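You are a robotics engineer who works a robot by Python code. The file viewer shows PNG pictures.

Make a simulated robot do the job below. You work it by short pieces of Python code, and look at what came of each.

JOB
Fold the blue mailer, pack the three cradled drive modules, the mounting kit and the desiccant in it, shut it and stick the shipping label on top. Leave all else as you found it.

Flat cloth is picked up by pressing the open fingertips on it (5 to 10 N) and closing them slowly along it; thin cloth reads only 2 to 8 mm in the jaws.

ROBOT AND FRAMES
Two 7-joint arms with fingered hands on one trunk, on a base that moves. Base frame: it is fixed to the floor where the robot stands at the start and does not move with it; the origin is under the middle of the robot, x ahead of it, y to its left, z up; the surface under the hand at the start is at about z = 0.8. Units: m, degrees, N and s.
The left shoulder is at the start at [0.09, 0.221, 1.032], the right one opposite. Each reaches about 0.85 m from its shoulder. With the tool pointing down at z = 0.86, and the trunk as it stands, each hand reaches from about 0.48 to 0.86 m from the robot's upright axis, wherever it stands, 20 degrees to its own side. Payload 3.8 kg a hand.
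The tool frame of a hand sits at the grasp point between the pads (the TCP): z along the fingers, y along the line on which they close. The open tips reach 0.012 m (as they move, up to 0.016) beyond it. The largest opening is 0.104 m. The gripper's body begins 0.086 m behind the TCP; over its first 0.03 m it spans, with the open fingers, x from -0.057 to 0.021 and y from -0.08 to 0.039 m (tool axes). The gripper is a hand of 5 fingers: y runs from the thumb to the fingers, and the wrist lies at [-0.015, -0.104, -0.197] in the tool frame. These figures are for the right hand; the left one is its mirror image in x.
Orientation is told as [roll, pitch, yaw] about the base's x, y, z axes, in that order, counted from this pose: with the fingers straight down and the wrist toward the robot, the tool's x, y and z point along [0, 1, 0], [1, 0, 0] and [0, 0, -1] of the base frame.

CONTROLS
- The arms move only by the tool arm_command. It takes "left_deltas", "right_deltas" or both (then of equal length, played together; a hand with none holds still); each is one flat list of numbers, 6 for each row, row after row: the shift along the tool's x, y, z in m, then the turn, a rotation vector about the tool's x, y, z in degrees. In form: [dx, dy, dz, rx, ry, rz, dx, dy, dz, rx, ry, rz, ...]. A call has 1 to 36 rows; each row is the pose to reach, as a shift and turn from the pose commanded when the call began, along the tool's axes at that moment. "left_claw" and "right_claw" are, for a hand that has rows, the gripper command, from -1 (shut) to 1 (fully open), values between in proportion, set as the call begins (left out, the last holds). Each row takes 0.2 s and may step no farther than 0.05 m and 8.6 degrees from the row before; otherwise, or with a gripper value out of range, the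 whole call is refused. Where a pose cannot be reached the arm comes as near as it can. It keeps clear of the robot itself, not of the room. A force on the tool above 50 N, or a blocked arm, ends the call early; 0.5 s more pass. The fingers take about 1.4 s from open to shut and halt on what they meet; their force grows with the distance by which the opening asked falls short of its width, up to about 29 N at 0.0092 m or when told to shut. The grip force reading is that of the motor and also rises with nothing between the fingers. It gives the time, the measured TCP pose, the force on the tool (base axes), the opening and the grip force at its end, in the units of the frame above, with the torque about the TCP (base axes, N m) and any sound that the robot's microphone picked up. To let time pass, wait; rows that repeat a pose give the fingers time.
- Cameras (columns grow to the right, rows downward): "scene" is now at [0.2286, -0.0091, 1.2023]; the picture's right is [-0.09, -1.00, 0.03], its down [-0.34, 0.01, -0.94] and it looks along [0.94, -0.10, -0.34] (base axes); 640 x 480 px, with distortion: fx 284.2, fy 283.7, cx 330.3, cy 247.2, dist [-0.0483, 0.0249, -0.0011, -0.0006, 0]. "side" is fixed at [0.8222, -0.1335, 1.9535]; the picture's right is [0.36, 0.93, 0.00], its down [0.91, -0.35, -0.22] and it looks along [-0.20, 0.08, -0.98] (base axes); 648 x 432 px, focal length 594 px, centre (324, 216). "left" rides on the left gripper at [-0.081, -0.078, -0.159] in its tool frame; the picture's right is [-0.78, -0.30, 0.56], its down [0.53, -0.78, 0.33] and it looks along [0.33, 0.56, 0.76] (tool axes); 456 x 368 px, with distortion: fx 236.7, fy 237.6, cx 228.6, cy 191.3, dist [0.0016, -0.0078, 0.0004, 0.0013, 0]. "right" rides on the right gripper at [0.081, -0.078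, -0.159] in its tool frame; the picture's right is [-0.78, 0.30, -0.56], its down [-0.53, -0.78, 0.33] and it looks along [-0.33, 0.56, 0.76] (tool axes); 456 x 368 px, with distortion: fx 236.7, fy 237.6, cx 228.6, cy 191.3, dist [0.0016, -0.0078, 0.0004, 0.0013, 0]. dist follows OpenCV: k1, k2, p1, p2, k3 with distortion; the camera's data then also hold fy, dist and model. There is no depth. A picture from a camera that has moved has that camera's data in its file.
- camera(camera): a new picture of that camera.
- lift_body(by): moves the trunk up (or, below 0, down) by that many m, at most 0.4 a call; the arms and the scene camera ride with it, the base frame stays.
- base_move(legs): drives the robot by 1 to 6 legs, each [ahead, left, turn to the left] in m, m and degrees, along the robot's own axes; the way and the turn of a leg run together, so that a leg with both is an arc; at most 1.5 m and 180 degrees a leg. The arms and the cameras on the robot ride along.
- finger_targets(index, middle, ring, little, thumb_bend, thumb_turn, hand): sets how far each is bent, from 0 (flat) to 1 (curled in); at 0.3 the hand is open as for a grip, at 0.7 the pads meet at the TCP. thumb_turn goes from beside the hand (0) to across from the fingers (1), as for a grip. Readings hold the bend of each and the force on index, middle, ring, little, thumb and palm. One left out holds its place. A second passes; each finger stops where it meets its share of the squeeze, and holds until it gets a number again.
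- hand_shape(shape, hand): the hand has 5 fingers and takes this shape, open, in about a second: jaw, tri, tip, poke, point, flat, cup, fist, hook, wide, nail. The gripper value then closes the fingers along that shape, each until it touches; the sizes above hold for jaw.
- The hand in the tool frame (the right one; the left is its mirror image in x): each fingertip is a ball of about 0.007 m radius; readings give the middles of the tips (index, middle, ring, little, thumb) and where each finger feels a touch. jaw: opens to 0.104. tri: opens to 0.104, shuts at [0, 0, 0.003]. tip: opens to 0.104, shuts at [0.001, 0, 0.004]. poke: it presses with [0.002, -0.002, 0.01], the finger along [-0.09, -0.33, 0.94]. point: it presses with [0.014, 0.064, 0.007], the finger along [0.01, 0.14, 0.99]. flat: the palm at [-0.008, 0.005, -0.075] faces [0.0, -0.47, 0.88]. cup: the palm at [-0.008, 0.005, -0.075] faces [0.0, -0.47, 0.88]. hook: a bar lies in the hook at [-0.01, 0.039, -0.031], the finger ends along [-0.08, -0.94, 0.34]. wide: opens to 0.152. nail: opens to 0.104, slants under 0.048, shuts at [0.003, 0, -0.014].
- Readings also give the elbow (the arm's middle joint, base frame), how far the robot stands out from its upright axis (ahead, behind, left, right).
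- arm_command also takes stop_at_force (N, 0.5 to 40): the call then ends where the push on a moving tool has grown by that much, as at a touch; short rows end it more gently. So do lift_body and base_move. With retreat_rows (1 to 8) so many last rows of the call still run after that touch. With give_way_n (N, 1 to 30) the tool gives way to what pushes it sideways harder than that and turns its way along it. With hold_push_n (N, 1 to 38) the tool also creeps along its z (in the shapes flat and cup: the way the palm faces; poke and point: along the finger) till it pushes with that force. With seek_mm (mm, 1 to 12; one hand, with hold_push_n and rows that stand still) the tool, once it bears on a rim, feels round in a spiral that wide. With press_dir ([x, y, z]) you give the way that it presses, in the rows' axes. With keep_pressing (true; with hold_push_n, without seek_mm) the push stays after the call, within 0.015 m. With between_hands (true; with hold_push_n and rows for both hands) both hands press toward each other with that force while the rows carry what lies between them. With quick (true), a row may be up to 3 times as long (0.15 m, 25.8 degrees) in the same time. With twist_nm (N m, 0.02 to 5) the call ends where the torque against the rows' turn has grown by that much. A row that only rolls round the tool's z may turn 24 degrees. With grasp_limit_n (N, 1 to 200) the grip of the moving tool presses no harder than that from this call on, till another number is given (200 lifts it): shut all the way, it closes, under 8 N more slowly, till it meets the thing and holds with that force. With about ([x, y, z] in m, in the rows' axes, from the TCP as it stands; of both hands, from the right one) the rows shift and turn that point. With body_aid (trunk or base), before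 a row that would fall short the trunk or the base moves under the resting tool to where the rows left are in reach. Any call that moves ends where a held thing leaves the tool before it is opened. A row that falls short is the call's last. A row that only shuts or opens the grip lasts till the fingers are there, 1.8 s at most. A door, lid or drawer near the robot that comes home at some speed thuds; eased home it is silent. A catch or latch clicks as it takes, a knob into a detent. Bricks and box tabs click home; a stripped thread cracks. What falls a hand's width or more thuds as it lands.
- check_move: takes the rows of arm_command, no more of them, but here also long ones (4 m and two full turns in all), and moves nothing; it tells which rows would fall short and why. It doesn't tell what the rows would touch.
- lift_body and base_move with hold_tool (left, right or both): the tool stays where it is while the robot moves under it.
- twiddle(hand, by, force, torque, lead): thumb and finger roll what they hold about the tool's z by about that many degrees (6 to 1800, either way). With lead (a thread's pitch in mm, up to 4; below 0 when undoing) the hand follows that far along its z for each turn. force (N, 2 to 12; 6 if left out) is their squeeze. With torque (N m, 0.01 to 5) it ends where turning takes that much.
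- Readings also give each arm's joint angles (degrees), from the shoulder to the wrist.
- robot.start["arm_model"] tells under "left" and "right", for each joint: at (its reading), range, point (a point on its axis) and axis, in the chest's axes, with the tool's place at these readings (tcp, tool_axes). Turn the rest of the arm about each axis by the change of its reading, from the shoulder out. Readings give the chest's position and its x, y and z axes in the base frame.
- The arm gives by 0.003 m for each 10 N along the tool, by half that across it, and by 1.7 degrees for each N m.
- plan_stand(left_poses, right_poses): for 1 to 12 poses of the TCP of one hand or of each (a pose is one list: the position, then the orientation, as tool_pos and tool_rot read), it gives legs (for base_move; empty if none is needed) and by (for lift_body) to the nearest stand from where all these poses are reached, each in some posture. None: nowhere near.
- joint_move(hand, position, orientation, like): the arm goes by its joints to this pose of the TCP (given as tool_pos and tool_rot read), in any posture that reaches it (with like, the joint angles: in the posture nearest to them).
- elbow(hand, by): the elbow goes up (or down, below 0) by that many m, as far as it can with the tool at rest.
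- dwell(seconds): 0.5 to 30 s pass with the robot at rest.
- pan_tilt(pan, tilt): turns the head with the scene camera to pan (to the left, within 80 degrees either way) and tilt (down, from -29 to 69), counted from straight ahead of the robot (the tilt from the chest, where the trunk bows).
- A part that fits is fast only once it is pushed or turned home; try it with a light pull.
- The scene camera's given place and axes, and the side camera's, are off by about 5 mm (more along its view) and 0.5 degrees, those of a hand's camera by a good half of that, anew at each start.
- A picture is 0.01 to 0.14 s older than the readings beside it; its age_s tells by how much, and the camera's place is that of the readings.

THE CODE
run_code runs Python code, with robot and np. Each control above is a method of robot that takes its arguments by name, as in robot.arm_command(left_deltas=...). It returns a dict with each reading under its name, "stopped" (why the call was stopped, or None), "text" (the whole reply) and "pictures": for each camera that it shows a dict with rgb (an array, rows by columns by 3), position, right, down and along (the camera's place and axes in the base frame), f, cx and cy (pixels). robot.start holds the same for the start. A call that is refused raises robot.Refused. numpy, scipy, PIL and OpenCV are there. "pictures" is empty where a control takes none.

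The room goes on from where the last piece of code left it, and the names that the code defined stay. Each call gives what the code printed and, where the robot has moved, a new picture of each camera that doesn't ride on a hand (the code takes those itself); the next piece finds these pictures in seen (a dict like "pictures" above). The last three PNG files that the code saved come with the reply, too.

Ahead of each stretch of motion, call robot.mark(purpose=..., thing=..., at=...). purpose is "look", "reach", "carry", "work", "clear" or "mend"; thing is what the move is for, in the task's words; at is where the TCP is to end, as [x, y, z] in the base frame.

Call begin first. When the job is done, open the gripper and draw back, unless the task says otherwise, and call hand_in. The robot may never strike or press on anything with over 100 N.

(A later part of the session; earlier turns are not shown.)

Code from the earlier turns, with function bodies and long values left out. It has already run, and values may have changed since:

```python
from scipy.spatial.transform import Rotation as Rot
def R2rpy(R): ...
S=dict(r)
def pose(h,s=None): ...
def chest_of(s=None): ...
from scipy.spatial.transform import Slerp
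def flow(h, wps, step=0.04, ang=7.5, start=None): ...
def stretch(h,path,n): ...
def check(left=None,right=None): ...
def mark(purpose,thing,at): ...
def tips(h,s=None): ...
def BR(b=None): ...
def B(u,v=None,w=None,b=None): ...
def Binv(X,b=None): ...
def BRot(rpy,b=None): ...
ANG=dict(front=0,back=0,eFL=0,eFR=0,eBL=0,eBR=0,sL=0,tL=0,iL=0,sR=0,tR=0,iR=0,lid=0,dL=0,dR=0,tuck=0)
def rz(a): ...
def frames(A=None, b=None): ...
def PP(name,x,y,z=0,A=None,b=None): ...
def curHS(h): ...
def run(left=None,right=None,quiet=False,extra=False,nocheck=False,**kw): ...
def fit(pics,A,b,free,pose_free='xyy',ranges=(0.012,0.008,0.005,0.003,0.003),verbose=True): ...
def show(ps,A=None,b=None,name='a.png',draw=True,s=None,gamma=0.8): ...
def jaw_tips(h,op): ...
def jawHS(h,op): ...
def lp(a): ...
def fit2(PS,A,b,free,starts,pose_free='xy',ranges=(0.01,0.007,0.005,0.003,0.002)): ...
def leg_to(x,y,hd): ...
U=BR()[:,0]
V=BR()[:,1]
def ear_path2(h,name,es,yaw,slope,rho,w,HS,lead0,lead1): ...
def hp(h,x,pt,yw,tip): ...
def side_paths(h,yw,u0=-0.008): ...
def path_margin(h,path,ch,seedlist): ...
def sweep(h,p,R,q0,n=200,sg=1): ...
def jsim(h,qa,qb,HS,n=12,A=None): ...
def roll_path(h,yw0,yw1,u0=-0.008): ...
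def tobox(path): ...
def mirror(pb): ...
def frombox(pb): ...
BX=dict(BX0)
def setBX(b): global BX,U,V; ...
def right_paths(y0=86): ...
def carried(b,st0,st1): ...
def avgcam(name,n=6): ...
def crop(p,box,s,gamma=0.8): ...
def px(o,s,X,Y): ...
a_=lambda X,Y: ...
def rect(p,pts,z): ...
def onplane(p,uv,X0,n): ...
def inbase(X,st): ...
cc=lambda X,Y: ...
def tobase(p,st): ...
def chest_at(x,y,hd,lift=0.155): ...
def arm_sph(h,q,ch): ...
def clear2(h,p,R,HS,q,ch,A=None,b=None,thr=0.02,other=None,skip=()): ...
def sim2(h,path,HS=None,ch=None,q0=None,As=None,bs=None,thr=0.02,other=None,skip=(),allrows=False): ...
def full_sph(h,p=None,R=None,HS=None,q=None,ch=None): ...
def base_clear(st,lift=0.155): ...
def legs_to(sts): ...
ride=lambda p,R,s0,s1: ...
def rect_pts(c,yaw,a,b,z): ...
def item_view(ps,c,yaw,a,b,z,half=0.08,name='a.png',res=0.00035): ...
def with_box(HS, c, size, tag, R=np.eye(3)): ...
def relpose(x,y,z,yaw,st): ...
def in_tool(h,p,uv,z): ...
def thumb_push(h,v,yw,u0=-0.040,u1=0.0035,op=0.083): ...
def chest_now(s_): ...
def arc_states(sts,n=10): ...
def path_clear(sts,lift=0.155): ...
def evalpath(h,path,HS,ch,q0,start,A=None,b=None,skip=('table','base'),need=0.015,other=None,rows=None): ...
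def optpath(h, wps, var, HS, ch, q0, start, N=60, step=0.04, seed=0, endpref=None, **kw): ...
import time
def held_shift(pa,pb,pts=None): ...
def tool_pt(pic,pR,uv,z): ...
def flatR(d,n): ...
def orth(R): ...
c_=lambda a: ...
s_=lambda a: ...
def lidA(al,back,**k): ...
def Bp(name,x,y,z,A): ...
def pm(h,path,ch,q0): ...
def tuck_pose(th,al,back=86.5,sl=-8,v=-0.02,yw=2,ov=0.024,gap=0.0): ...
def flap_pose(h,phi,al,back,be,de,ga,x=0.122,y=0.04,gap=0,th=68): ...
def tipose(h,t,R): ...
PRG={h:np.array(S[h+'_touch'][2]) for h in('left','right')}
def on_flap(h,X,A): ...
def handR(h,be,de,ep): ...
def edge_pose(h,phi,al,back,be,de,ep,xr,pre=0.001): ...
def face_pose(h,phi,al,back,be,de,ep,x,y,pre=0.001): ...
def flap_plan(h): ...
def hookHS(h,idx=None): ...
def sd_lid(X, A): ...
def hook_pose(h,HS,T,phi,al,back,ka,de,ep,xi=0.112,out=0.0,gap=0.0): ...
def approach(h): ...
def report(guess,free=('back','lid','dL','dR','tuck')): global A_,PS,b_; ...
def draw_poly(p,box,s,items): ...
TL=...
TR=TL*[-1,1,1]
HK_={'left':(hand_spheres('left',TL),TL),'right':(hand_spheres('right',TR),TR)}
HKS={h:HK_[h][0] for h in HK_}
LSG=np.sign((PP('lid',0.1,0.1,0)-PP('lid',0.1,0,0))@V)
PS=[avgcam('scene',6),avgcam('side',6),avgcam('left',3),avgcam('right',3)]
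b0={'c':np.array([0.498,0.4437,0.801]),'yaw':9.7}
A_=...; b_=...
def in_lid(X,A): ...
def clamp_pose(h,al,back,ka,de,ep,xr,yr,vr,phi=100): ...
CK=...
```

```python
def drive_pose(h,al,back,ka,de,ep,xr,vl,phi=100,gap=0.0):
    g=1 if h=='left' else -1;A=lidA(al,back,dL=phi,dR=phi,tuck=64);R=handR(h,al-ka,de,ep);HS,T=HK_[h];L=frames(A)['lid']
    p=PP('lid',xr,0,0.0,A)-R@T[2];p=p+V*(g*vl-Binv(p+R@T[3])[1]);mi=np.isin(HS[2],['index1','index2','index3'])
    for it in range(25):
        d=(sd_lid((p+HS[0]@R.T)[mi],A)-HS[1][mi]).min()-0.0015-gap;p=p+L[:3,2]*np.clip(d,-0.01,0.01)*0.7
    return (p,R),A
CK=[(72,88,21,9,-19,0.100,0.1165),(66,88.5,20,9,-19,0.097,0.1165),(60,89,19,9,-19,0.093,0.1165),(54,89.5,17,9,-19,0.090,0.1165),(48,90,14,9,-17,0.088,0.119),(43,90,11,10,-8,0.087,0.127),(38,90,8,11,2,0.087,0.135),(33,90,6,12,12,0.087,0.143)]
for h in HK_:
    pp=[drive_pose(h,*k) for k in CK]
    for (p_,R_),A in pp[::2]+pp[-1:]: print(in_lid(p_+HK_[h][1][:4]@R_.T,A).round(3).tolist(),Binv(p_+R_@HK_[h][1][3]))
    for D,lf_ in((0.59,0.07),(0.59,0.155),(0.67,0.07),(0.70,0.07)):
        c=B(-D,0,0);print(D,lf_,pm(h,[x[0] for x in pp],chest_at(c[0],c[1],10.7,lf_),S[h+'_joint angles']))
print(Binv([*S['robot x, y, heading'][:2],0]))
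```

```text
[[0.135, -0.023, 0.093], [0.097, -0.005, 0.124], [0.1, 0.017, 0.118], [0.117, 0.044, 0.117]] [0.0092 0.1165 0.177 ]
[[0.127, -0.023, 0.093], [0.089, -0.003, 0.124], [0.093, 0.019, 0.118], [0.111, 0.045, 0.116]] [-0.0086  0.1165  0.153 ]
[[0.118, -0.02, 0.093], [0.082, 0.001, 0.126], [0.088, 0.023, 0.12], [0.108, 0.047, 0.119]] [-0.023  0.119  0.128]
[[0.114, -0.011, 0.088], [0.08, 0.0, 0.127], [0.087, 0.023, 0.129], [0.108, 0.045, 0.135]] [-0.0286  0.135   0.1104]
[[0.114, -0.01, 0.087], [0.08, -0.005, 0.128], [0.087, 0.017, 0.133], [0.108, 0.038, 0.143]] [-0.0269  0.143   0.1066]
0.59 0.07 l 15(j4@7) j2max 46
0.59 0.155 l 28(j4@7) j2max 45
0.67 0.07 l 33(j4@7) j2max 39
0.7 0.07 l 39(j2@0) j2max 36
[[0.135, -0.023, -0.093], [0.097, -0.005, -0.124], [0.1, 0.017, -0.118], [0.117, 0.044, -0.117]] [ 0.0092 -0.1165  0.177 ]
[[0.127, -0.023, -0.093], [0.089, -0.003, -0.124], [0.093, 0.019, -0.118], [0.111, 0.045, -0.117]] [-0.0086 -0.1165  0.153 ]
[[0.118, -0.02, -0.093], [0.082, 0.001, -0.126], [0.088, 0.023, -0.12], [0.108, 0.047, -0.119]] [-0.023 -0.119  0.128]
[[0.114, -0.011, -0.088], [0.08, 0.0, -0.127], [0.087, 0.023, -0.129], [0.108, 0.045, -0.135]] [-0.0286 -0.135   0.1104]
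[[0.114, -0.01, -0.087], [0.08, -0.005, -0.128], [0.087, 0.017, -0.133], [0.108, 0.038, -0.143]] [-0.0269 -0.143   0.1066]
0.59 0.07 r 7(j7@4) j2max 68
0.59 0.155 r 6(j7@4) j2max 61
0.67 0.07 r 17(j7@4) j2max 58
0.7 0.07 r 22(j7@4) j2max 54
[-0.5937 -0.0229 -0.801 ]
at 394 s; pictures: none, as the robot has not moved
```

```python
CK=[(72,88,18,8,-22,0.098,0.116),(66,88.5,17,8,-22,0.095,0.116),(60,89,16,8,-22,0.091,0.116),(54,89.5,15,9,-21,0.088,0.1165),(49,90,13,11,-16,0.087,0.121),(44,90,11,12,-7,0.087,0.129),(39,90,9,13,2,0.087,0.137),(34,90,7,14,10,0.087,0.144)]
for h in HK_:
    pp=[drive_pose(h,*k) for k in CK]
    for (p_,R_),A in pp: print(in_lid(p_+HK_[h][1][:4]@R_.T,A).round(3).tolist())
    q,_=sim2(h,[x[0] for x in pp],HKS[h],As=[x[1] for x in pp],thr=0.01,allrows=True);print(q.round())
```

```text
[[0.131, -0.022, 0.096], [0.094, -0.0, 0.127], [0.098, 0.021, 0.119], [0.116, 0.047, 0.116]]
[[0.127, -0.022, 0.096], [0.09, 0.0, 0.127], [0.095, 0.022, 0.119], [0.114, 0.047, 0.116]]
[[0.122, -0.022, 0.096], [0.086, 0.001, 0.127], [0.091, 0.023, 0.119], [0.11, 0.047, 0.116]]
[[0.119, -0.022, 0.095], [0.082, 0.002, 0.126], [0.088, 0.023, 0.119], [0.108, 0.048, 0.117]]
[[0.117, -0.019, 0.094], [0.081, 0.002, 0.126], [0.087, 0.024, 0.121], [0.107, 0.048, 0.121]]
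[[0.117, -0.015, 0.091], [0.081, 0.001, 0.127], [0.087, 0.024, 0.125], [0.107, 0.047, 0.129]]
[[0.116, -0.01, 0.09], [0.081, -0.0, 0.128], [0.087, 0.022, 0.13], [0.107, 0.045, 0.137]]
[[0.116, -0.01, 0.09], [0.081, -0.004, 0.129], [0.087, 0.018, 0.134], [0.107, 0.039, 0.144]]
l 0 [0.528 0.52  1.06 ] e0 j6:26 el [0.15 0.71 0.95] middle3-lid:1 palm-tuck:7 ring3-dL:-3
l 1 [0.511 0.517 1.052] e0 j7:30 el [0.12 0.72 0.93] middle3-lid:1 palm-tuck:7 ring3-dL:-3
l 2 [0.496 0.515 1.041] e0 j4:26 el [0.1  0.72 0.91] middle3-lid:1 palm-tuck:6 ring3-dL:-2
l 3 [0.48  0.512 1.029] e0 j4:21 el [0.07 0.73 0.9 ] middle3-lid:0 palm-tuck:7 ring3-dL:-3
l 4 [0.465 0.51  1.017] e0 j4:19 el [0.04 0.74 0.9 ] middle3-lid:0 ring3-dL:-1
l 5 [0.45  0.506 1.002] e0 j4:17 el [0.03 0.75 0.9 ] index2-lid:2 index2-dL:2
l 6 [0.435 0.504 0.984] e0 j4:16 el [0.01 0.77 0.91] index2-lid:2 index2-dL:2
l 7 [0.425 0.504 0.969] e0 j4:15 el [-0.01  0.78  0.92] index3-lid:2 index2-dL:4
[ 29.  48. -20. 129.  48. -53. 107.]
[[0.131, -0.022, -0.096], [0.094, -0.0, -0.127], [0.098, 0.021, -0.119], [0.116, 0.047, -0.116]]
[[0.127, -0.022, -0.096], [0.09, 0.0, -0.127], [0.095, 0.022, -0.119], [0.114, 0.047, -0.116]]
[[0.122, -0.022, -0.096], [0.086, 0.001, -0.127], [0.091, 0.023, -0.119], [0.11, 0.047, -0.116]]
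[[0.119, -0.022, -0.095], [0.082, 0.002, -0.126], [0.088, 0.023, -0.119], [0.108, 0.048, -0.116]]
[[0.117, -0.019, -0.094], [0.081, 0.002, -0.126], [0.087, 0.024, -0.121], [0.107, 0.048, -0.121]]
[[0.117, -0.015, -0.091], [0.081, 0.001, -0.127], [0.087, 0.024, -0.125], [0.107, 0.047, -0.129]]
[[0.116, -0.01, -0.09], [0.081, -0.0, -0.128], [0.087, 0.022, -0.13], [0.107, 0.045, -0.137]]
[[0.116, -0.01, -0.09], [0.081, -0.004, -0.129], [0.087, 0.018, -0.134], [0.107, 0.039, -0.144]]
r 0 [0.55  0.382 1.06 ] e0 j7:13 el [ 0.28 -0.01  1.03] middle3-lid:1 palm-tuck:7 ring3-dR:-3
r 1 [0.534 0.379 1.052] e0 j7:10 el [ 0.26 -0.03  1.02] middle3-lid:1 palm-tuck:7 ring3-dR:-3
r 2 [0.518 0.376 1.041] e0 j7:7 el [ 0.25 -0.04  1.01] middle3-lid:1 palm-tuck:6 ring3-dR:-2
r 3 [0.503 0.374 1.029] e0 j7:6 el [ 0.23 -0.06  1.  ] middle3-lid:0 palm-tuck:7 ring3-dR:-3
r 4 [0.488 0.371 1.017] e0 j7:10 el [ 0.22 -0.07  1.  ] middle3-lid:0 ring3-dR:-1
r 5 [0.472 0.37  1.002] e0 j4:15 el [ 0.21 -0.09  1.  ] index2-lid:2 index2-dR:2
r 6 [0.458 0.367 0.984] e0 j4:14 el [ 0.2  -0.1   1.01] index2-lid:2 index2-dR:2
r 7 [0.448 0.363 0.969] e0 j4:13 el [ 0.19 -0.11  1.02] index3-lid:2 index2-dR:4
[ 61.  64. -58. 131.  36. -42. 138.]
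at 394 s; pictures: none, as the robot has not moved
```

```python
P5={}
for h in HK_:
    g=1 if h=='left' else -1;e=drive_pose(h,*CK[0],gap=0.001)[0];mid=clamp_pose(h,69,89,25,8,-16,0.076,0.004,0.134)[0]
    P5[h]=flow(h,[mid,(e[0]+g*0.011*V,e[1])],step=0.02,ang=6)
n=max(len(x) for x in P5.values())
for h in HK_:
    g=1 if h=='left' else -1;e=drive_pose(h,*CK[0],gap=0.001)[0];P5[h]=stretch(h,P5[h],n)+[(e[0]+g*0.004*V,e[1]),e]
mark('mend','dust flaps of the mailer',P5['right'][-1][0])
r=run(left=P5['left'],right=P5['right'],extra=True)
time.sleep(0.8)
def look(guess,b0=None,free=('back','lid','dL','dR','tuck')):
    global PS,A_,b_
    for h in('left','right'):print(S[h+'_finger forces'],[t if f>0.3 else None for t,f in zip(S[h+'_touch'],S[h+'_finger forces'])],(BR().T@S[h+'_contact_force']).round(1))
    PS=[avgcam('scene',4),avgcam('side',4)]
    for gs in guess: A_,b_=fit(PS,gs,b0 or BX,list(free),'xy',ranges=(0.01,0.006,0.003,0.003))
    show(PS,A_,b_,name='g.png');crop(PS[0],(235,190,415,370),6,gamma=0.55).save('f.png')
look([lidA(71,88,dL=92,dR=92,tuck=64),lidA(71,88,dL=100,dR=100,tuck=64)])
```

```text
t 396.0 stopped: None
  > left joints allow a turn about the tool's z of: [360.0, -60.0]
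  > right joints allow a turn about the tool's z of: [50.0, -360.0]
  left [0.5294, 0.5202, 1.0575] [-67.6, 57.5, 60.4] F [-0.7, 3.5, 1.6] T [0.4, 0.12, -0.02] op 0.1408 g 1.2 ff [0.0, 0.0, 2.7, 1.1, 0.1, 0.0] q [62.6, 26.6, -24.4, 103.9, 50.5, -87.9, 142.9]
    bend [0.29, 0.0, 0.0, 0.0, 0.34, 0.07] tips [[-0.0062, 0.0601, 0.0025], [0.0112, 0.106, -0.0188], [0.0322, 0.099, -0.0245], [0.0533, 0.0807, -0.0432], [-0.1079, -0.0323, -0.0732]]
  right [0.5519, 0.3839, 1.0576] [67.9, 57.7, -41.4] F [1.8, -2.7, -1.2] T [-0.2, -0.09, 0.11] op 0.1416 g 1.2 ff [0.4, 0.4, 0.1, 2.1, 0.0, 0.0] q [74.8, 37.7, -44.3, 105.0, 58.4, -76.5, 156.9]
    bend [0.28, 0.0, 0.0, 0.0, 0.34, 0.06] tips [[0.0073, 0.0616, 0.0023], [-0.0109, 0.1061, -0.0194], [-0.0368, 0.1048, -0.0344], [-0.0479, 0.0782, -0.0468], [0.1075, -0.0321, -0.0736]]
[0.0, 0.0, 2.7, 1.1, 0.1, 0.0] [None, None, [0.0338, 0.0974, -0.0216], [0.0558, 0.0775, -0.0387], None] [-0.1  3.6  1.6]
[0.4, 0.4, 0.1, 2.1, 0.0, 0.0] [[0.0016, 0.0425, -0.04], [-0.016, 0.0871, -0.0265], None, [-0.0487, 0.0773, -0.0428], None] [ 1.3 -3.  -1.2]
c [0.4852 0.4402 0.801 ] yaw 9.61 tilt [0. 0. 0.] {'back': 82.5, 'lid': 24.2, 'dL': 93.8, 'dR': 96.0, 'tuck': 59.2} n [444, 355] med 0.63
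c [0.4852 0.4402 0.801 ] yaw 9.62 tilt [0. 0. 0.] {'back': 82.5, 'lid': 24.2, 'dL': 93.9, 'dR': 96.0, 'tuck': 59.2} n [445, 355] med 0.64
at 396 s; pictures: scene, side, g.png, f.png
```

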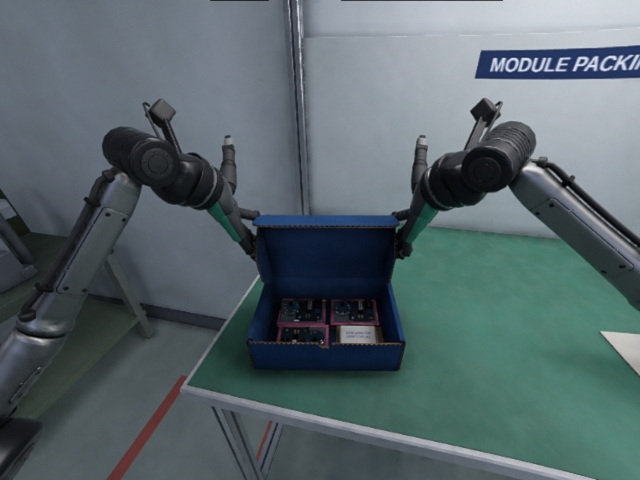

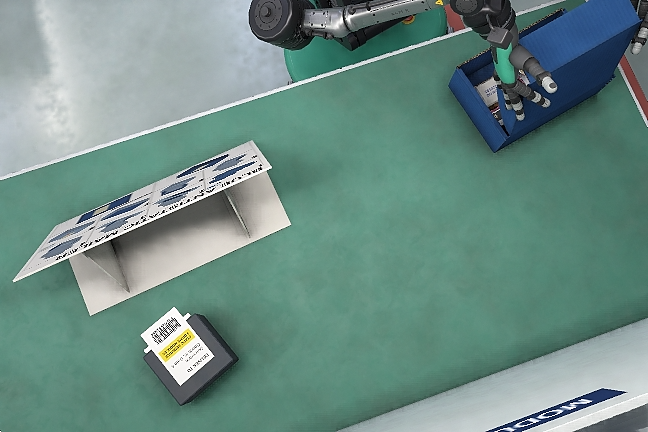

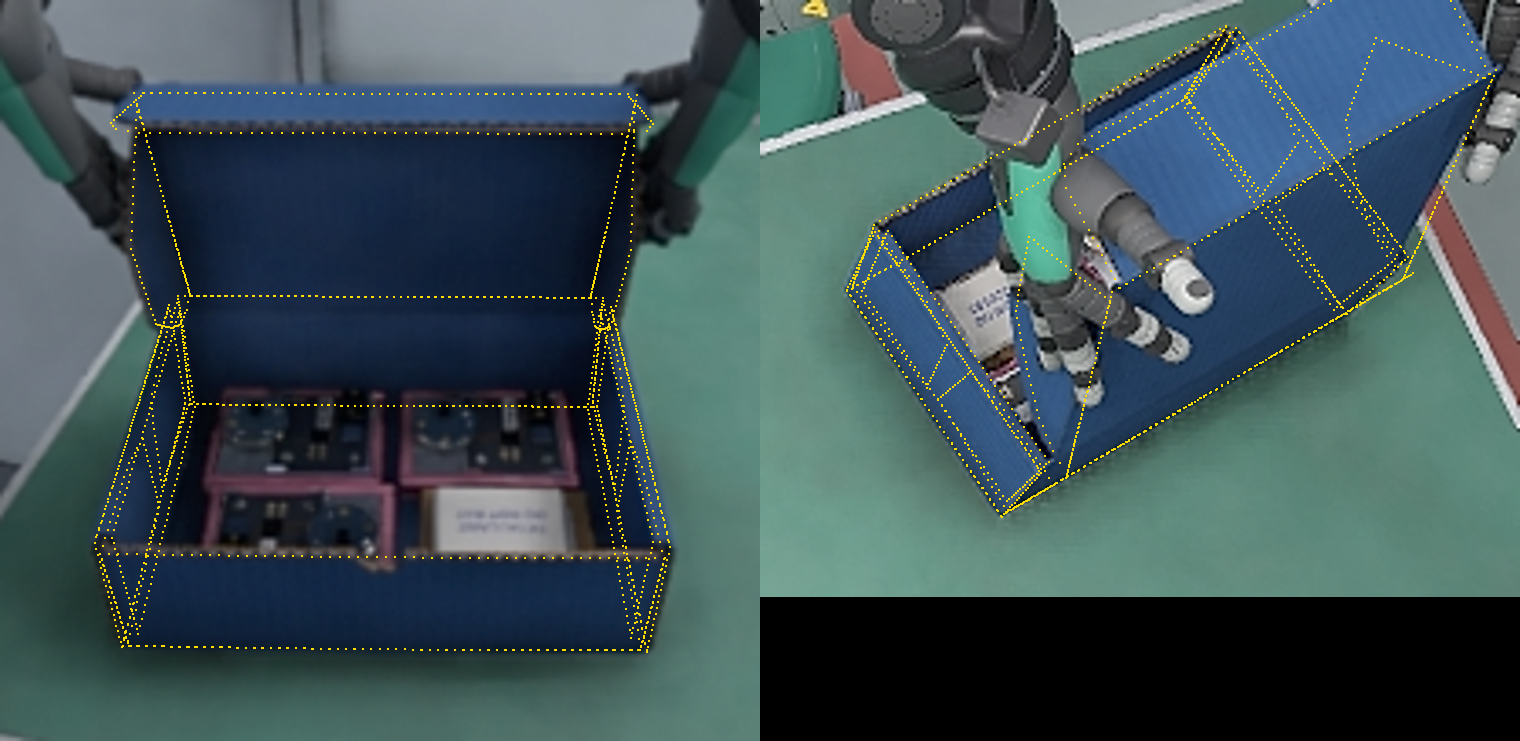

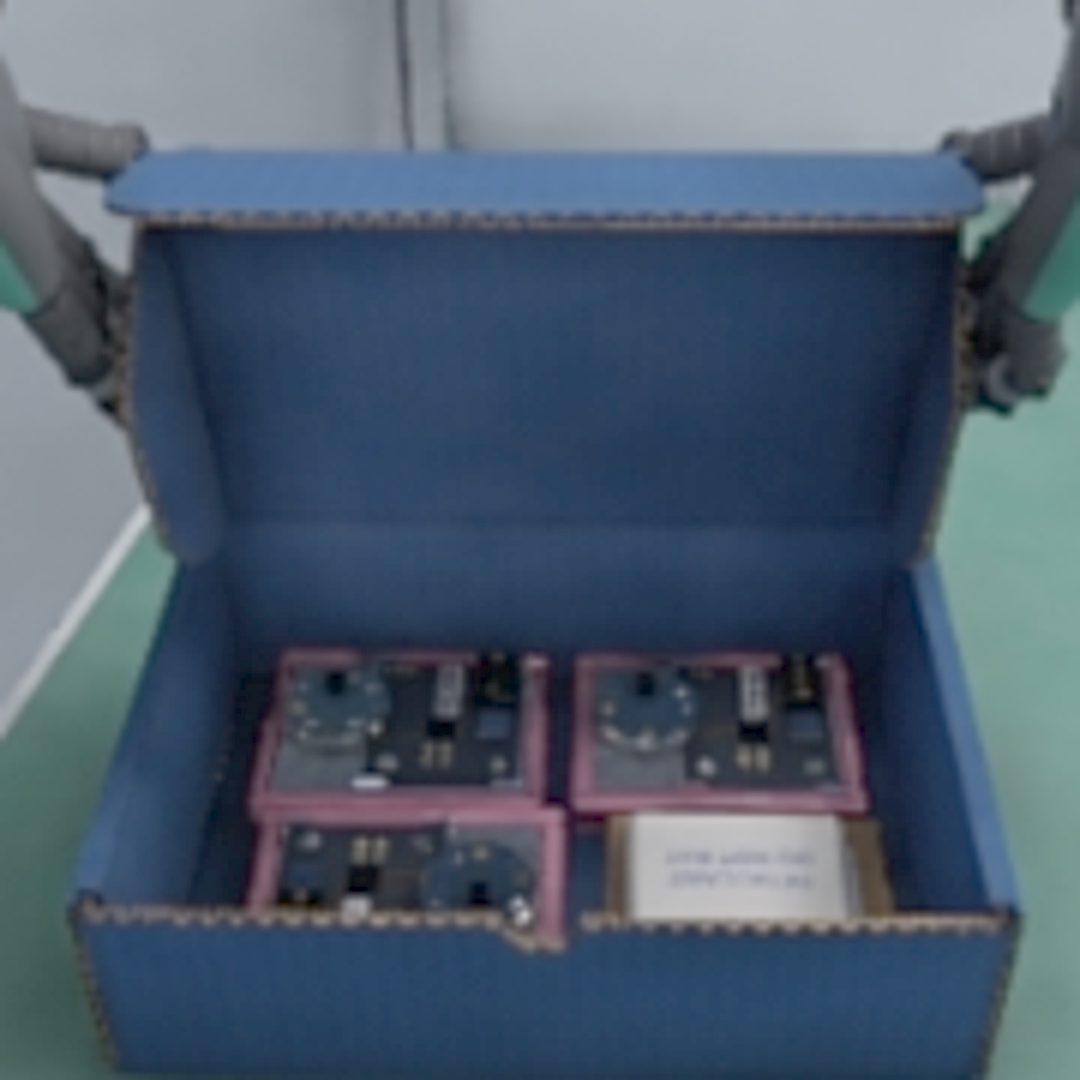

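```python
A_,b_=fit(PS,lidA(75,88,dL=94,dR=96,tuck=64),b_,['back','lid','dL','dR','tuck'],'xy',ranges=(0.005,0.004,0.003,0.002))
setBX(b_);ANG.update({k:A_[k] for k in('back','lid','dL','dR','tuck')})
for h in PRG:
    p_,R_=pose(h);print(h,'tips (x,y,v)',in_lid(tips(h),ANG).round(3).tolist(),'nominal',in_lid(p_+HK_[h][1][:4]@R_.T,ANG).round(3).tolist())
    print({k:(v[0],round(v[1],4)) for k,v in clear2(h,p_,R_,curHS(h),S[h+'_joint angles'],chest_of(),ANG,None,0.015).items()})
for ka,de in((18,8),(24,8),(18,12),(24,12),(12,10)):
    CK=[(71,88,ka,de,-26,0.094,0.112),(65,88.5,ka,de,-28,0.088,0.110),(59,89,ka,de,-28,0.083,0.110),(53,89.5,ka-1,de,-27,0.079,0.110),(48,90,ka-3,de,-24,0.077,0.113)]
    pp=[drive_pose('right',*k) for k in CK]
    print(ka,de,pm('right',[x[0] for x in pp],chest_of(),S['right_joint angles']),in_lid(pp[1][0][0]+TR[:4]@pp[1][0][1].T,pp[1][1]).round(3).tolist())
```

```text
c [0.4852 0.44   0.801 ] yaw 9.31 tilt [0. 0. 0.] {'back': 91.1, 'lid': 11.1, 'dL': 94.9, 'dR': 97.3, 'tuck': 66.6} n [489, 357] med 0.47
left tips (x,y,v) [[0.126, -0.028, 0.097], [0.086, -0.009, 0.128], [0.087, 0.013, 0.122], [0.103, 0.042, 0.122], [0.265, -0.067, 0.159]] nominal [[0.125, -0.027, 0.098], [0.086, -0.009, 0.128], [0.088, 0.013, 0.121], [0.104, 0.04, 0.118]]
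{'lid': (np.str_('middle2'), np.float64(0.0043)), 'tuck': (np.str_('palm'), np.float64(0.0094)), 'dL': (np.str_('ring3'), np.float64(-0.0025))}
right tips (x,y,v) [[0.125, -0.029, -0.092], [0.086, -0.01, -0.122], [0.083, 0.02, -0.125], [0.107, 0.04, -0.12], [0.264, -0.067, -0.154]] nominal [[0.125, -0.028, -0.092], [0.086, -0.01, -0.122], [0.088, 0.013, -0.115], [0.104, 0.04, -0.112]]
{'lid': (np.str_('middle2'), np.float64(-0.0012)), 'tuck': (np.str_('palm'), np.float64(0.0037)), 'dR': (np.str_('middle2'), np.float64(-0.0012))}
18 8 r 1(j7@2) j2max 50 [[0.121, -0.025, -0.097], [0.083, 0.001, -0.124], [0.088, 0.021, -0.115], [0.107, 0.046, -0.11]]
24 8 r 1(j7@2) j2max 50 [[0.125, -0.026, -0.097], [0.085, -0.005, -0.124], [0.088, 0.017, -0.115], [0.104, 0.043, -0.11]]
18 12 r 3(j7@3) j2max 53 [[0.122, -0.024, -0.097], [0.082, 0.001, -0.122], [0.088, 0.022, -0.113], [0.107, 0.047, -0.11]]
24 12 r 1(j7@3) j2max 54 [[0.126, -0.025, -0.097], [0.085, -0.004, -0.122], [0.088, 0.017, -0.113], [0.104, 0.044, -0.11]]
12 10 r 2(j7@3) j2max 51 [[0.116, -0.023, -0.097], [0.081, 0.006, -0.123], [0.088, 0.026, -0.114], [0.109, 0.049, -0.11]]
at 396 s; pictures: none, as the robot has not moved
```

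```python
CK=[(76,90,20,9,-24,0.091,0.113),(71,90,18,10,-26,0.090,0.111),(65,90,17,11,-27,0.086,0.110),(59,90,16,11,-27,0.082,0.110),(53,90,15,11,-26,0.079,0.110),(48,90,13,12,-22,0.077,0.114)]
FP={h:[drive_pose(h,*k) for k in CK] for h in HK_};P6={h:[x[0] for x in FP[h]] for h in HK_}
for h in HK_:
    q,_=sim2(h,P6[h],HKS[h],As=[x[1] for x in FP[h]],thr=0.008,allrows=True)
    P_=[pose(h)]+P6[h];print([(Binv(b[0]+b[1]@HK_[h][1][0])-Binv(a[0]+a[1]@HK_[h][1][0])).round(3).tolist() for a,b in zip(P_,P_[1:])])
print(check(P6['left'],P6['right']))
```

```text
l 0 [0.526 0.518 1.059] e0 j6:26 el [0.15 0.71 0.96] middle3-lid:-1 palm-tuck:6 ring3-dL:-6
l 1 [0.514 0.518 1.055] e0 j7:25 el [0.13 0.72 0.94] middle3-lid:-3 palm-tuck:5 ring3-dL:-7
l 2 [0.499 0.517 1.047] e0 j7:24 el [0.1  0.72 0.92] middle3-lid:-4 palm-tuck:6 ring3-dL:-8
l 3 [0.485 0.514 1.036] e0 j4:22 el [0.08 0.73 0.9 ] middle3-lid:-3 palm-tuck:6 ring3-dL:-8
l 4 [0.472 0.511 1.025] e0 j4:18 el [0.05 0.73 0.89] middle3-lid:-4 palm-tuck:5 ring3-dL:-8
l 5 [0.46  0.508 1.013] e0 j4:16 el [0.03 0.74 0.89] middle3-lid:-3 ring3-dL:-6
[[-0.006, -0.002, -0.0], [-0.01, 0.0, -0.003], [-0.011, 0.0, -0.007], [-0.01, 0.0, -0.008], [-0.009, -0.001, -0.008], [-0.008, -0.001, -0.008]]
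r 0 [0.549 0.379 1.059] e0 j7:13 el [ 0.28 -0.    1.01] middle3-lid:-1 palm-tuck:6 ring3-dR:-6
r 1 [0.537 0.375 1.055] e0 j7:9 el [ 0.27 -0.01  1.  ] middle3-lid:-3 palm-tuck:5 ring3-dR:-7
r 2 [0.522 0.372 1.047] e0 j7:7 el [ 0.25 -0.03  0.99] middle3-lid:-4 palm-tuck:6 ring3-dR:-8
r 3 [0.509 0.369 1.036] e0 j7:5 el [ 0.23 -0.05  0.98] middle3-lid:-3 palm-tuck:6 ring3-dR:-8
r 4 [0.495 0.369 1.025] e0 j7:3 el [ 0.22 -0.06  0.97] middle3-lid:-4 palm-tuck:5 ring3-dR:-8
r 5 [0.483 0.367 1.013] e0 j7:6 el [ 0.21 -0.07  0.97] middle3-lid:-3 ring3-dR:-6
[[-0.006, -0.004, -0.0], [-0.01, -0.0, -0.003], [-0.011, -0.0, -0.007], [-0.01, -0.0, -0.008], [-0.009, 0.001, -0.008], [-0.008, 0.001, -0.008]]
6 rows: every row is in reach
left fingertips at the last pose, as now bent (base frame): [[0.498, 0.534, 0.975], [0.5, 0.562, 0.93], [0.482, 0.554, 0.92], [0.448, 0.549, 0.917], [0.451, 0.597, 1.11]]
right fingertips at the last pose, as now bent (base frame): [[0.53, 0.353, 0.976], [0.54, 0.327, 0.932], [0.517, 0.321, 0.914], [0.487, 0.318, 0.925], [0.503, 0.28, 1.112]]
{'stopped': None, 'text': 'every row is in reach\nleft fingertips at the last pose, as now bent (base frame): [[0.498, 0.534, 0.975], [0.5, 0.562, 0.93], [0.482, 0.554, 0.92], [0.448, 0.549, 0.917], [0.451, 0.597, 1.11]]\nright fingertips at the last pose, as now bent (base frame): [[0.53, 0.353, 0.976], [0.54, 0.327, 0.932], [0.517, 0.321, 0.914], [0.487, 0.318, 0.925], [0.503, 0.28, 1.112]]', 'every row is in reach': '', 'left fingertips at the last pose, as now bent (base frame)': [[0.498, 0.534, 0.975], [0.5, 0.562, 0.93], [0.482, 0.554, 0.92], [0.448, 0.549, 0.917], [0.451, 0.597, 1.11]], 'right fingertips at the last pose, as now bent (base frame)': [[0.53, 0.353, 0.976], [0.54, 0.327, 0.932], [0.517, 0.321, 0.914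], [0.487, 0.318, 0.925], [0.503, 0.28, 1.112]], 'pictures': {}}
at 396 s; pictures: scene, side
```

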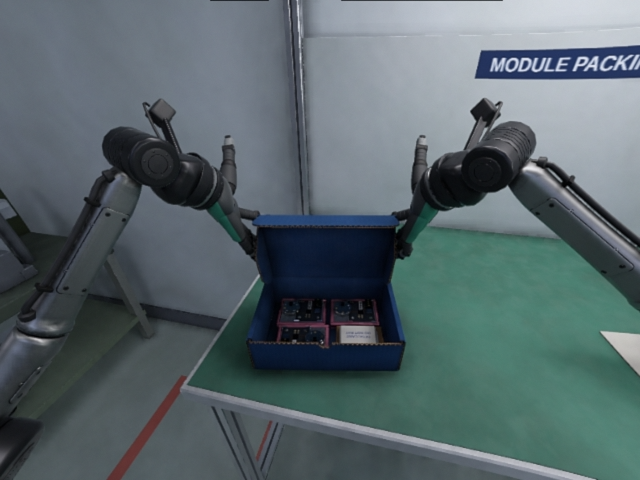

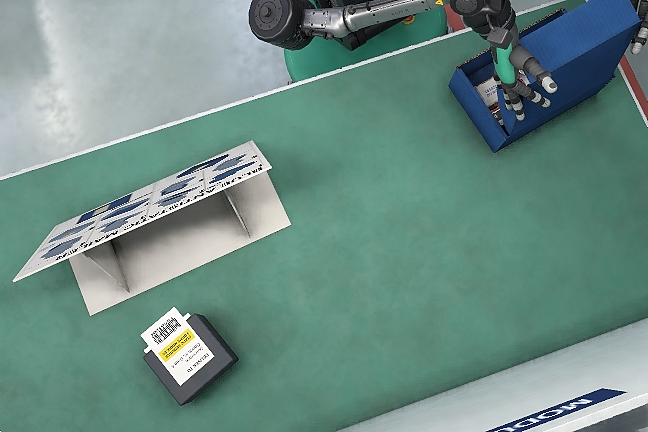

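```python
mark('work','lid of the mailer',P6['right'][-1][0])
r=run(left=P6['left'],right=P6['right'],extra=True)
look([lidA(58,90,dL=98,dR=98,tuck=64),lidA(49,90,dL=98,dR=98,tuck=64)])
```

```text
t 397.8 stopped: None
  > left joints allow a turn about the tool's z of: [360.0, -70.0]
  > right joints allow a turn about the tool's z of: [80.0, -80.0]
  left [0.4593, 0.5067, 1.0143] [-90.7, 44.6, 40.3] F [-1.2, 2.5, 0.7] T [0.25, 0.04, 0.07] op 0.1408 g 0.9 ff [0.0, 0.4, 1.2, 0.4, 0.0, 0.1] q [33.7, 37.1, -19.3, 128.2, 39.3, -62.7, 141.7]
    bend [0.29, 0.0, 0.0, 0.0, 0.34, 0.07] tips [[-0.0062, 0.0601, 0.0025], [0.0112, 0.106, -0.0188], [0.0326, 0.1009, -0.0279], [0.0576, 0.0795, -0.0449], [-0.1079, -0.0323, -0.0732]]
  right [0.4842, 0.3669, 1.0132] [90.4, 44.2, -22.0] F [0.4, -3.4, 1.9] T [-0.23, -0.01, 0.0] op 0.1416 g 2.3 ff [2.6, 0.5, 0.7, 0.7, 0.1, 0.0] q [44.4, 46.4, -34.3, 129.3, 33.6, -58.8, 158.8]
    bend [0.27, 0.0, 0.0, 0.0, 0.34, 0.06] tips [[0.0073, 0.0635, 0.0013], [-0.0109, 0.1099, -0.0227], [-0.0236, 0.1018, -0.0301], [-0.0485, 0.0769, -0.0476], [0.1075, -0.0321, -0.0736]]
[0.0, 0.4, 1.2, 0.4, 0.0, 0.1] [None, [0.0137, 0.1044, -0.014], [0.0353, 0.0985, -0.0231], [0.0591, 0.0781, -0.0398], None] [-0.8  2.7  0.7]
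[2.6, 0.5, 0.7, 0.7, 0.1, 0.0] [[0.0009, 0.0451, -0.0371], [-0.0121, 0.1067, -0.0178], [-0.0256, 0.1006, -0.0261], [-0.0503, 0.075, -0.0429], None] [-0.2 -3.4  1.9]
c [0.482  0.4349 0.801 ] yaw 9.93 tilt [0. 0. 0.] {'back': 81.4, 'lid': 44.4, 'dL': 100.7, 'dR': 98.8, 'tuck': 65.5} n [262, 211] med 0.46
c [0.4826 0.4351 0.801 ] yaw 9.79 tilt [0. 0. 0.] {'back': 90.1, 'lid': 39.9, 'dL': 96.1, 'dR': 83.8, 'tuck': 68.1} n [346, 298] med 0.47
at 398 s; pictures: scene, side, g.png, f.png
```

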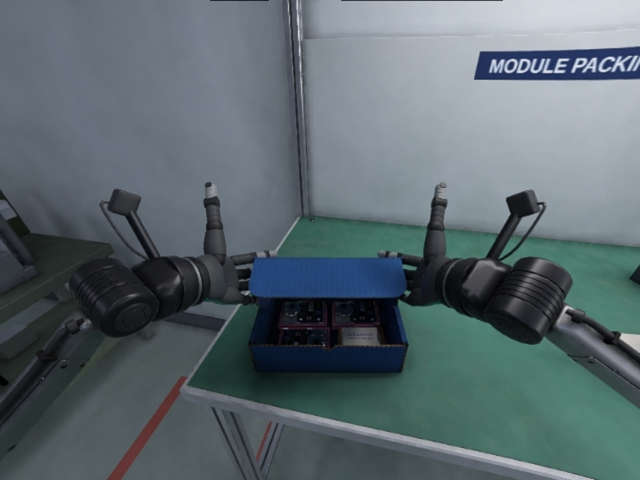

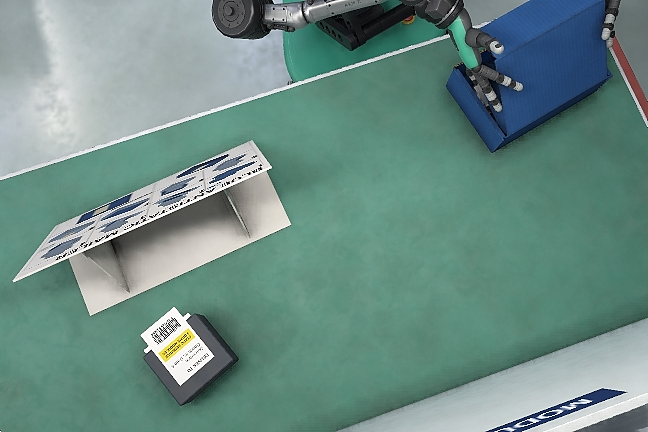

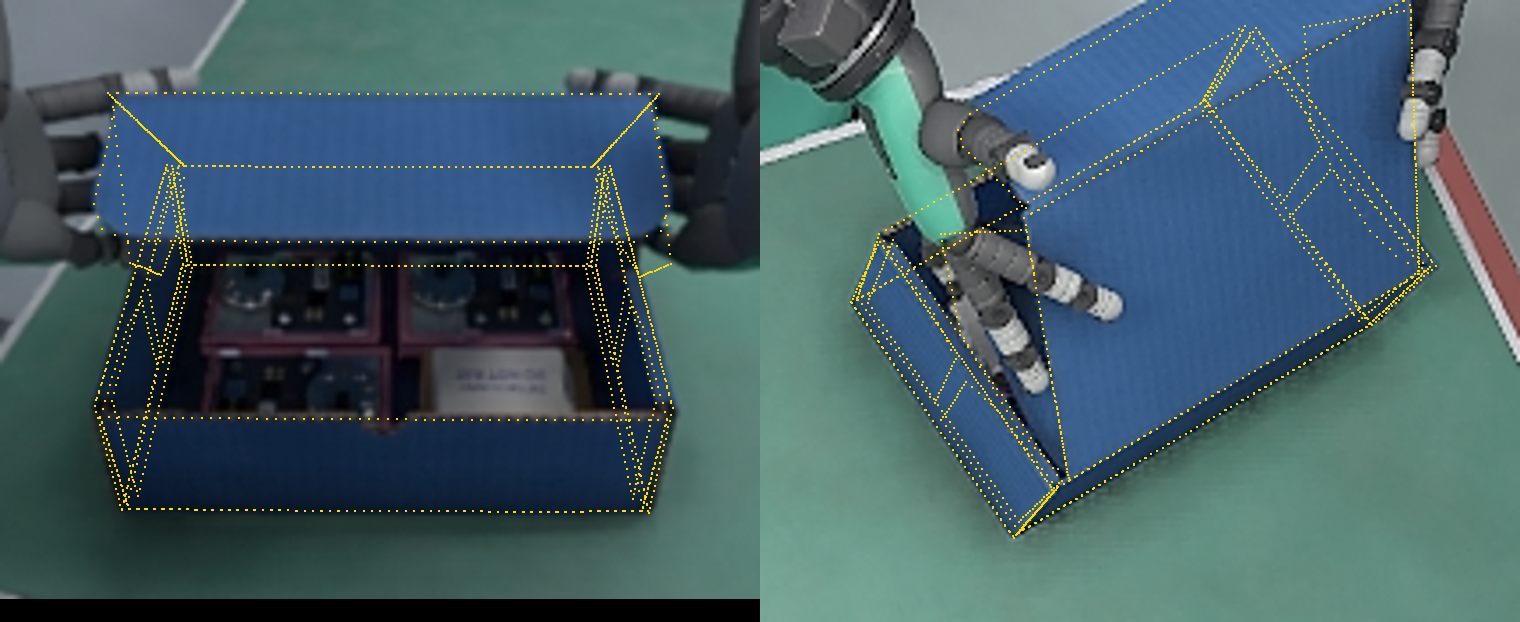

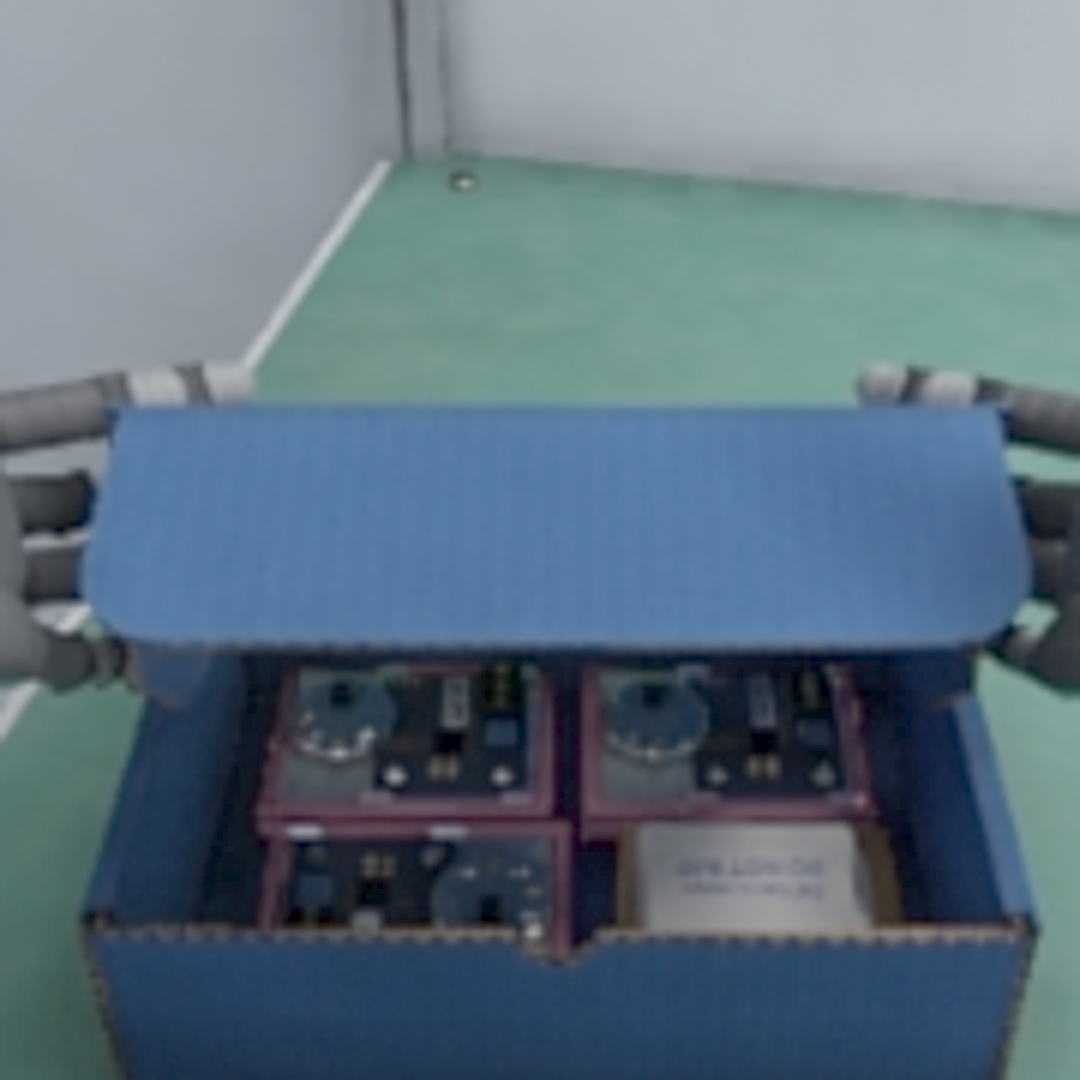

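```python
setBX(b_);ANG.update({'back':90,'lid':40,'dL':96,'dR':98,'tuck':66})
for h in PRG: print(h,in_lid(tips(h),ANG).round(3).tolist(),R2rpy(BR().T@pose(h)[1]).round())
def tip_press(h,HS,T,R,al,back,x,v,gap=0.0,phi=92,th=66,tags=None):
    A=lidA(al,back,dL=phi,dR=phi,tuck=th);L=frames(A)['lid'];p=PP('lid',x,v*LSG,-0.03,A)-R@T
    mi=np.isin(HS[2],tags or ['index1','index2','index3'])
    for it in range(30):
        d=(sd_lid((p+HS[0]@R.T)[mi],A)-HS[1][mi]).min()-0.0015-gap;p=p+L[:3,2]*np.clip(d,-0.01,0.01)*0.8
    return (p,R),A
def m1(h,rpyE):
    g=1 if h=='left' else -1;Rs=Slerp([0,1],Rot.from_matrix([pose(h)[1],BRot([g*rpyE[0],rpyE[1],g*rpyE[2]])]));v0=abs(in_lid(tips(h)[0],ANG)[2]);o=[]
    for t,al,x,dv in[(0.09,47,0.104,0.0),(0.19,44,0.100,-0.002),(0.29,41,0.096,-0.004),(0.39,38,0.091,-0.006),(0.49,36,0.086,-0.008),(0.59,34,0.080,-0.010),(0.69,33,0.074,-0.012),(0.8,32,0.068,-0.013),(0.9,31,0.063,-0.014),(1,30,0.058,-0.014)]:
        o.append(tip_press(h,HKS[h],HK_[h][1][0],Rs(t).as_matrix(),al,90,x,g*(0.095+dv),phi=92))
    return o
for rp in([0,-15,-55],[-15,-10,-45]):
  for h in HK_:
    pp=m1(h,rp);print(h,rp,np.degrees(Rot.from_matrix(pose(h)[1].T@pp[-1][0][1]).magnitude()))
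    q,_=sim2(h,[x[0] for x in pp],HKS[h],As=[x[1] for x in pp],thr=0.008,allrows=True);print(q.round())
```

```text
left [[0.108, -0.021, 0.096], [0.069, 0.003, 0.125], [0.073, 0.026, 0.123], [0.095, 0.056, 0.121], [0.235, -0.082, 0.165]] [-91.  45.  31.]
right [[0.104, -0.021, -0.093], [0.066, 0.004, -0.124], [0.074, 0.019, -0.123], [0.099, 0.049, -0.119], [0.235, -0.08, -0.158]] [ 90.  44. -32.]
left [0, -15, -55] 142.13742414044702
l 0 [0.446 0.504 0.998] e0 j4:16 el [0.01 0.76 0.9 ] index2-lid:2 ring3-dL:1
l 1 [0.435 0.503 0.979] e0 j4:17 el [-0.01  0.78  0.92] index2-lid:1 index2-dL:2
l 2 [0.429 0.506 0.961] e0 j4:19 el [-0.01  0.8   0.94] index3-lid:2 index2-dL:4
l 3 [0.426 0.511 0.946] e0 j4:23 el [-0.01  0.81  0.96] index3-lid:2
l 4 [0.427 0.519 0.933] e0 j4:27 el [-0.    0.81  0.97] index3-lid:1
l 5 [0.431 0.528 0.921] e0 j4:31 el [0.01 0.81 0.98] index3-lid:2
l 6 [0.438 0.537 0.913] e0 j4:35 el [0.02 0.81 0.98] index3-lid:2
l 7 [0.448 0.549 0.907] e0 j4:39 el [0.04 0.8  0.98] index3-lid:2
l 8 [0.458 0.559 0.904] e0 j4:43 el [0.06 0.8  0.98] index3-lid:2
l 9 [0.469 0.568 0.904] e0 j4:45 el [0.07 0.79 0.99] index3-lid:2
[ 61.  50. -43.  99.  86. -58. -24.]
right [0, -15, -55] 142.39674485725456
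r 0 [0.472 0.359 0.998] e0 j4:14 el [ 0.18 -0.08  0.95] index2-lid:2 ring3-dR:1
r 1 [0.461 0.356 0.978] e0 j4:15 el [ 0.17 -0.1   0.97] index2-lid:2 index2-dR:1
r 2 [0.455 0.351 0.961] e0 j4:17 el [ 0.17 -0.11  0.99] index3-lid:1 index2-dR:4
r 3 [0.455 0.345 0.945] e0 j4:21 el [ 0.17 -0.11  1.01] index3-lid:2
r 4 [0.458 0.338 0.932] e0 j4:24 el [ 0.18 -0.11  1.02] index3-lid:2
r 5 [0.465 0.331 0.921] e0 j4:29 el [ 0.19 -0.11  1.03] index3-lid:2
r 6 [0.475 0.324 0.912] e0 j4:33 el [ 0.2  -0.1   1.03] index3-lid:1
r 7 [0.488 0.316 0.907] e0 j4:37 el [ 0.21 -0.09  1.03] index3-lid:2
r 8 [0.501 0.311 0.904] e0 j4:41 el [ 0.22 -0.08  1.03] index3-lid:2
r 9 [0.515 0.305 0.904] e0 j4:44 el [ 0.23 -0.07  1.03] index3-lid:2
[ 74.  56. -62. 100.  92. -48. -19.]
left [-15, -10, -45] 127.4013592951087
l 0 [0.447 0.505 0.999] e0 j4:16 el [0.01 0.76 0.9 ] index2-lid:2 ring3-dL:-0
l 1 [0.437 0.504 0.982] e0 j4:18 el [-0.    0.78  0.92] index2-lid:2 index2-dL:2
l 2 [0.429 0.507 0.966] e0 j4:20 el [-0.01  0.8   0.94] index3-lid:2 index2-dL:4
l 3 [0.427 0.511 0.952] e0 j4:24 el [-0.01  0.8   0.96] index3-lid:2 ring3-dL:6
l 4 [0.427 0.517 0.94 ] e0 j4:28 el [0.   0.81 0.96] index3-lid:2 ring3-dL:7
l 5 [0.43  0.525 0.929] e0 j4:33 el [0.01 0.8  0.97] index3-lid:2
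l 6 [0.436 0.533 0.921] e0 j4:37 el [0.03 0.8  0.97] index3-lid:2
l 7 [0.444 0.543 0.914] e0 j4:42 el [0.05 0.79 0.97] index3-lid:2
l 8 [0.452 0.552 0.91 ] e0 j4:46 el [0.07 0.79 0.97] index3-lid:2
l 9 [0.462 0.561 0.908] e0 j6:49 el [0.09 0.78 0.98] index3-lid:2
[ 61.  46. -40.  94.  88. -66. -12.]
right [-15, -10, -45] 127.7485982389085
r 0 [0.473 0.359 0.999] e0 j4:15 el [ 0.18 -0.08  0.95] index2-lid:2 ring3-dR:-0
r 1 [0.463 0.355 0.982] e0 j4:16 el [ 0.17 -0.1   0.97] index2-lid:2 index2-dR:1
r 2 [0.456 0.351 0.966] e0 j4:18 el [ 0.17 -0.11  0.99] index3-lid:1 index2-dR:3
r 3 [0.455 0.346 0.952] e0 j4:22 el [ 0.18 -0.11  1.01] index3-lid:2 ring3-dR:7
r 4 [0.457 0.34  0.94 ] e0 j4:26 el [ 0.18 -0.11  1.02] index3-lid:2 ring3-dR:7
r 5 [0.463 0.333 0.929] e0 j4:30 el [ 0.19 -0.11  1.02] index3-lid:2
r 6 [0.471 0.327 0.92 ] e0 j4:35 el [ 0.2  -0.1   1.02] index3-lid:1
r 7 [0.482 0.32  0.914] e0 j4:40 el [ 0.22 -0.08  1.01] index3-lid:2
r 8 [0.493 0.314 0.91 ] e0 j4:44 el [ 0.23 -0.07  1.02] index3-lid:2
r 9 [0.505 0.309 0.908] e0 j4:48 el [ 0.24 -0.06  1.02] index3-lid:2
[ 72.  52. -56.  96.  94. -56.  -8.]
at 398 s; pictures: none, as the robot has not moved
```

```python
Rs=Slerp([0,1],Rot.from_matrix([pose('left')[1],BRot([-15,-10,-45])]))
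for t in(0.5,0.6,0.7):
    R=Rs(t).as_matrix();print('t',t,R2rpy(BR().T@R).round())
    pp=[tip_press('left',HKS['left'],TL[0],R,al,90,x,0.078,th=th) for al,x,th in((30,0.06,66),(18,0.058,98),(0,0.06,88))]
    sim2('left',[x[0] for x in pp],HKS['left'],As=[x[1] for x in pp],thr=0.02,allrows=True)
OPJ=0.095;HJ=jawHS('right',OPJ);THB=jaw_tips('right',OPJ)[4]
def tuck_push(th,al,r,pt,yw=15,v=-0.015,gap=0.0,back=90):
    A=lidA(al,back,dL=92,dR=92,tuck=th);R=BRot([0,pt,yw]);X=PP('tuck',r,v*LSG,-0.0085-gap,A);return (X-R@THB,R),A
TP=[tuck_push(*k) for k in[(66,30,0.055,-12),(76,30,0.055,-17),(86,29.5,0.055,-23),(95,29,0.055,-28),(103,28,0.054,-32),(103,24,0.044,-26),(102,20,0.033,-20),(101,17,0.025,-14)]]
q,_=sim2('right',[x[0] for x in TP],HJ,q0=[72,52,-56,96,60,-56,20],As=[x[1] for x in TP],thr=0.025,allrows=True);print(q.round())
for (p_,R_),A in TP: print(Binv(p_+R_@THB),Bp('tuck',0.071,0,-0.0015,A))
```

```text
t 0.5 [-61.   5.   1.]
l 0 [0.445 0.512 0.92 ] e0 j4:33 el [0.02 0.8  0.96] ring3-back:12 ring3-eBL:10 little3-sL:8 ring3-tL:7 ring3-iL:7 ring3-lid:-1 ring3-dL:-1
l 1 [0.44  0.511 0.908] e0 j4:32 el [0.01 0.8  0.96] ring3-back:10 ring3-eBL:0 ring3-sL:-1 ring3-tL:-5 ring3-iL:-5 ring3-lid:-4 ring3-dL:-5
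l 2 [0.432 0.51  0.891] e0 j4:32 el [0.   0.8  0.95] middle3-back:8 ring3-eBL:-7 ring2-sL:-8 ring2-tL:-3 ring3-iL:-7 middle3-lid:-7 ring3-dL:-5
t 0.6 [-53.  -1.  -7.]
l 0 [0.445 0.521 0.914] e0 j4:37 el [0.03 0.8  0.96] ring3-back:17 ring3-eBL:20 little3-sL:15 little3-tL:15 ring3-iL:17 index3-lid:2 ring3-dL:10
l 1 [0.44  0.52  0.903] e0 j4:36 el [0.02 0.8  0.96] ring3-back:8 ring3-eBL:10 little3-sL:8 ring3-tL:5 ring3-iL:5 ring3-lid:1 ring3-dL:1
l 2 [0.432 0.519 0.886] e0 j4:35 el [0.01 0.8  0.96] middle3-back:7 ring3-eBL:-4 ring2-sL:-7 ring3-tL:-9 ring3-iL:-8 ring3-lid:-5 ring3-dL:-8
t 0.7 [-44.  -6. -16.]
l 0 [0.446 0.531 0.91 ] e0 j4:40 el [0.04 0.79 0.96] index3-lid:1
l 1 [0.441 0.53  0.899] e0 j4:40 el [0.03 0.8  0.96] ring3-back:15 little3-eBL:19 little3-sL:14 little3-tL:14 ring3-iL:16 index3-lid:2 ring3-dL:13
l 2 [0.434 0.529 0.882] e0 j4:39 el [0.03 0.8  0.96] ring3-back:5 ring3-eBL:6 ring2-sL:4 ring3-tL:1 ring3-iL:1 ring3-lid:-3 ring3-dL:-1
r 0 [0.428 0.425 0.951] e0 j4:24 el [0.29 0.04 1.01] index3-lid:15 thumb3-tuck:0
r 1 [0.432 0.425 0.947] e0 j4:22 el [0.29 0.03 1.  ] index3-lid:18 thumb3-tuck:0
r 2 [0.436 0.425 0.944] e0 j4:19 el [0.28 0.02 1.  ] index3-lid:22 thumb3-tuck:0
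r 3 [0.441 0.425 0.941] e0 j4:18 el [0.27 0.01 0.99] thumb3-tuck:1
r 4 [0.445 0.426 0.939] e0 j4:17 el [0.27 0.01 0.98] thumb3-front:22 thumb3-tuck:0
r 5 [0.448 0.427 0.932] e0 j4:20 el [0.27 0.02 0.99] thumb3-front:20 thumb1-lid:19 thumb3-tuck:0
r 6 [0.45  0.428 0.926] e0 j4:24 el [0.28 0.03 1.  ] thumb3-front:19 thumb2-lid:12 thumb3-tuck:0
r 7 [0.451 0.428 0.92 ] e0 j4:28 el [0.29 0.04 1.  ] thumb3-front:18 thumb2-lid:8 thumb3-tuck:0
[ 76.  32. -68. 116.  29. -81.  61.]
[-0.1073 -0.015   0.136 ] [-0.1162 -0.      0.121 ]
[-0.1021 -0.015   0.1278] [-0.1082 -0.      0.1115]
[-0.096  -0.015   0.1191] [-0.099   0.      0.1019]
[-0.0894 -0.015   0.1122] [-0.0895  0.      0.0948]
[-0.0828 -0.015   0.1065] [-0.0804 -0.      0.0883]
[-0.0824 -0.015   0.1046] [-0.0806 -0.      0.0768]
[-0.0829 -0.015   0.1041] [-0.0813 -0.      0.0655]
[-0.0837 -0.015   0.1035] [-0.0815  0.      0.057 ]
at 398 s; pictures: none, as the robot has not moved
```

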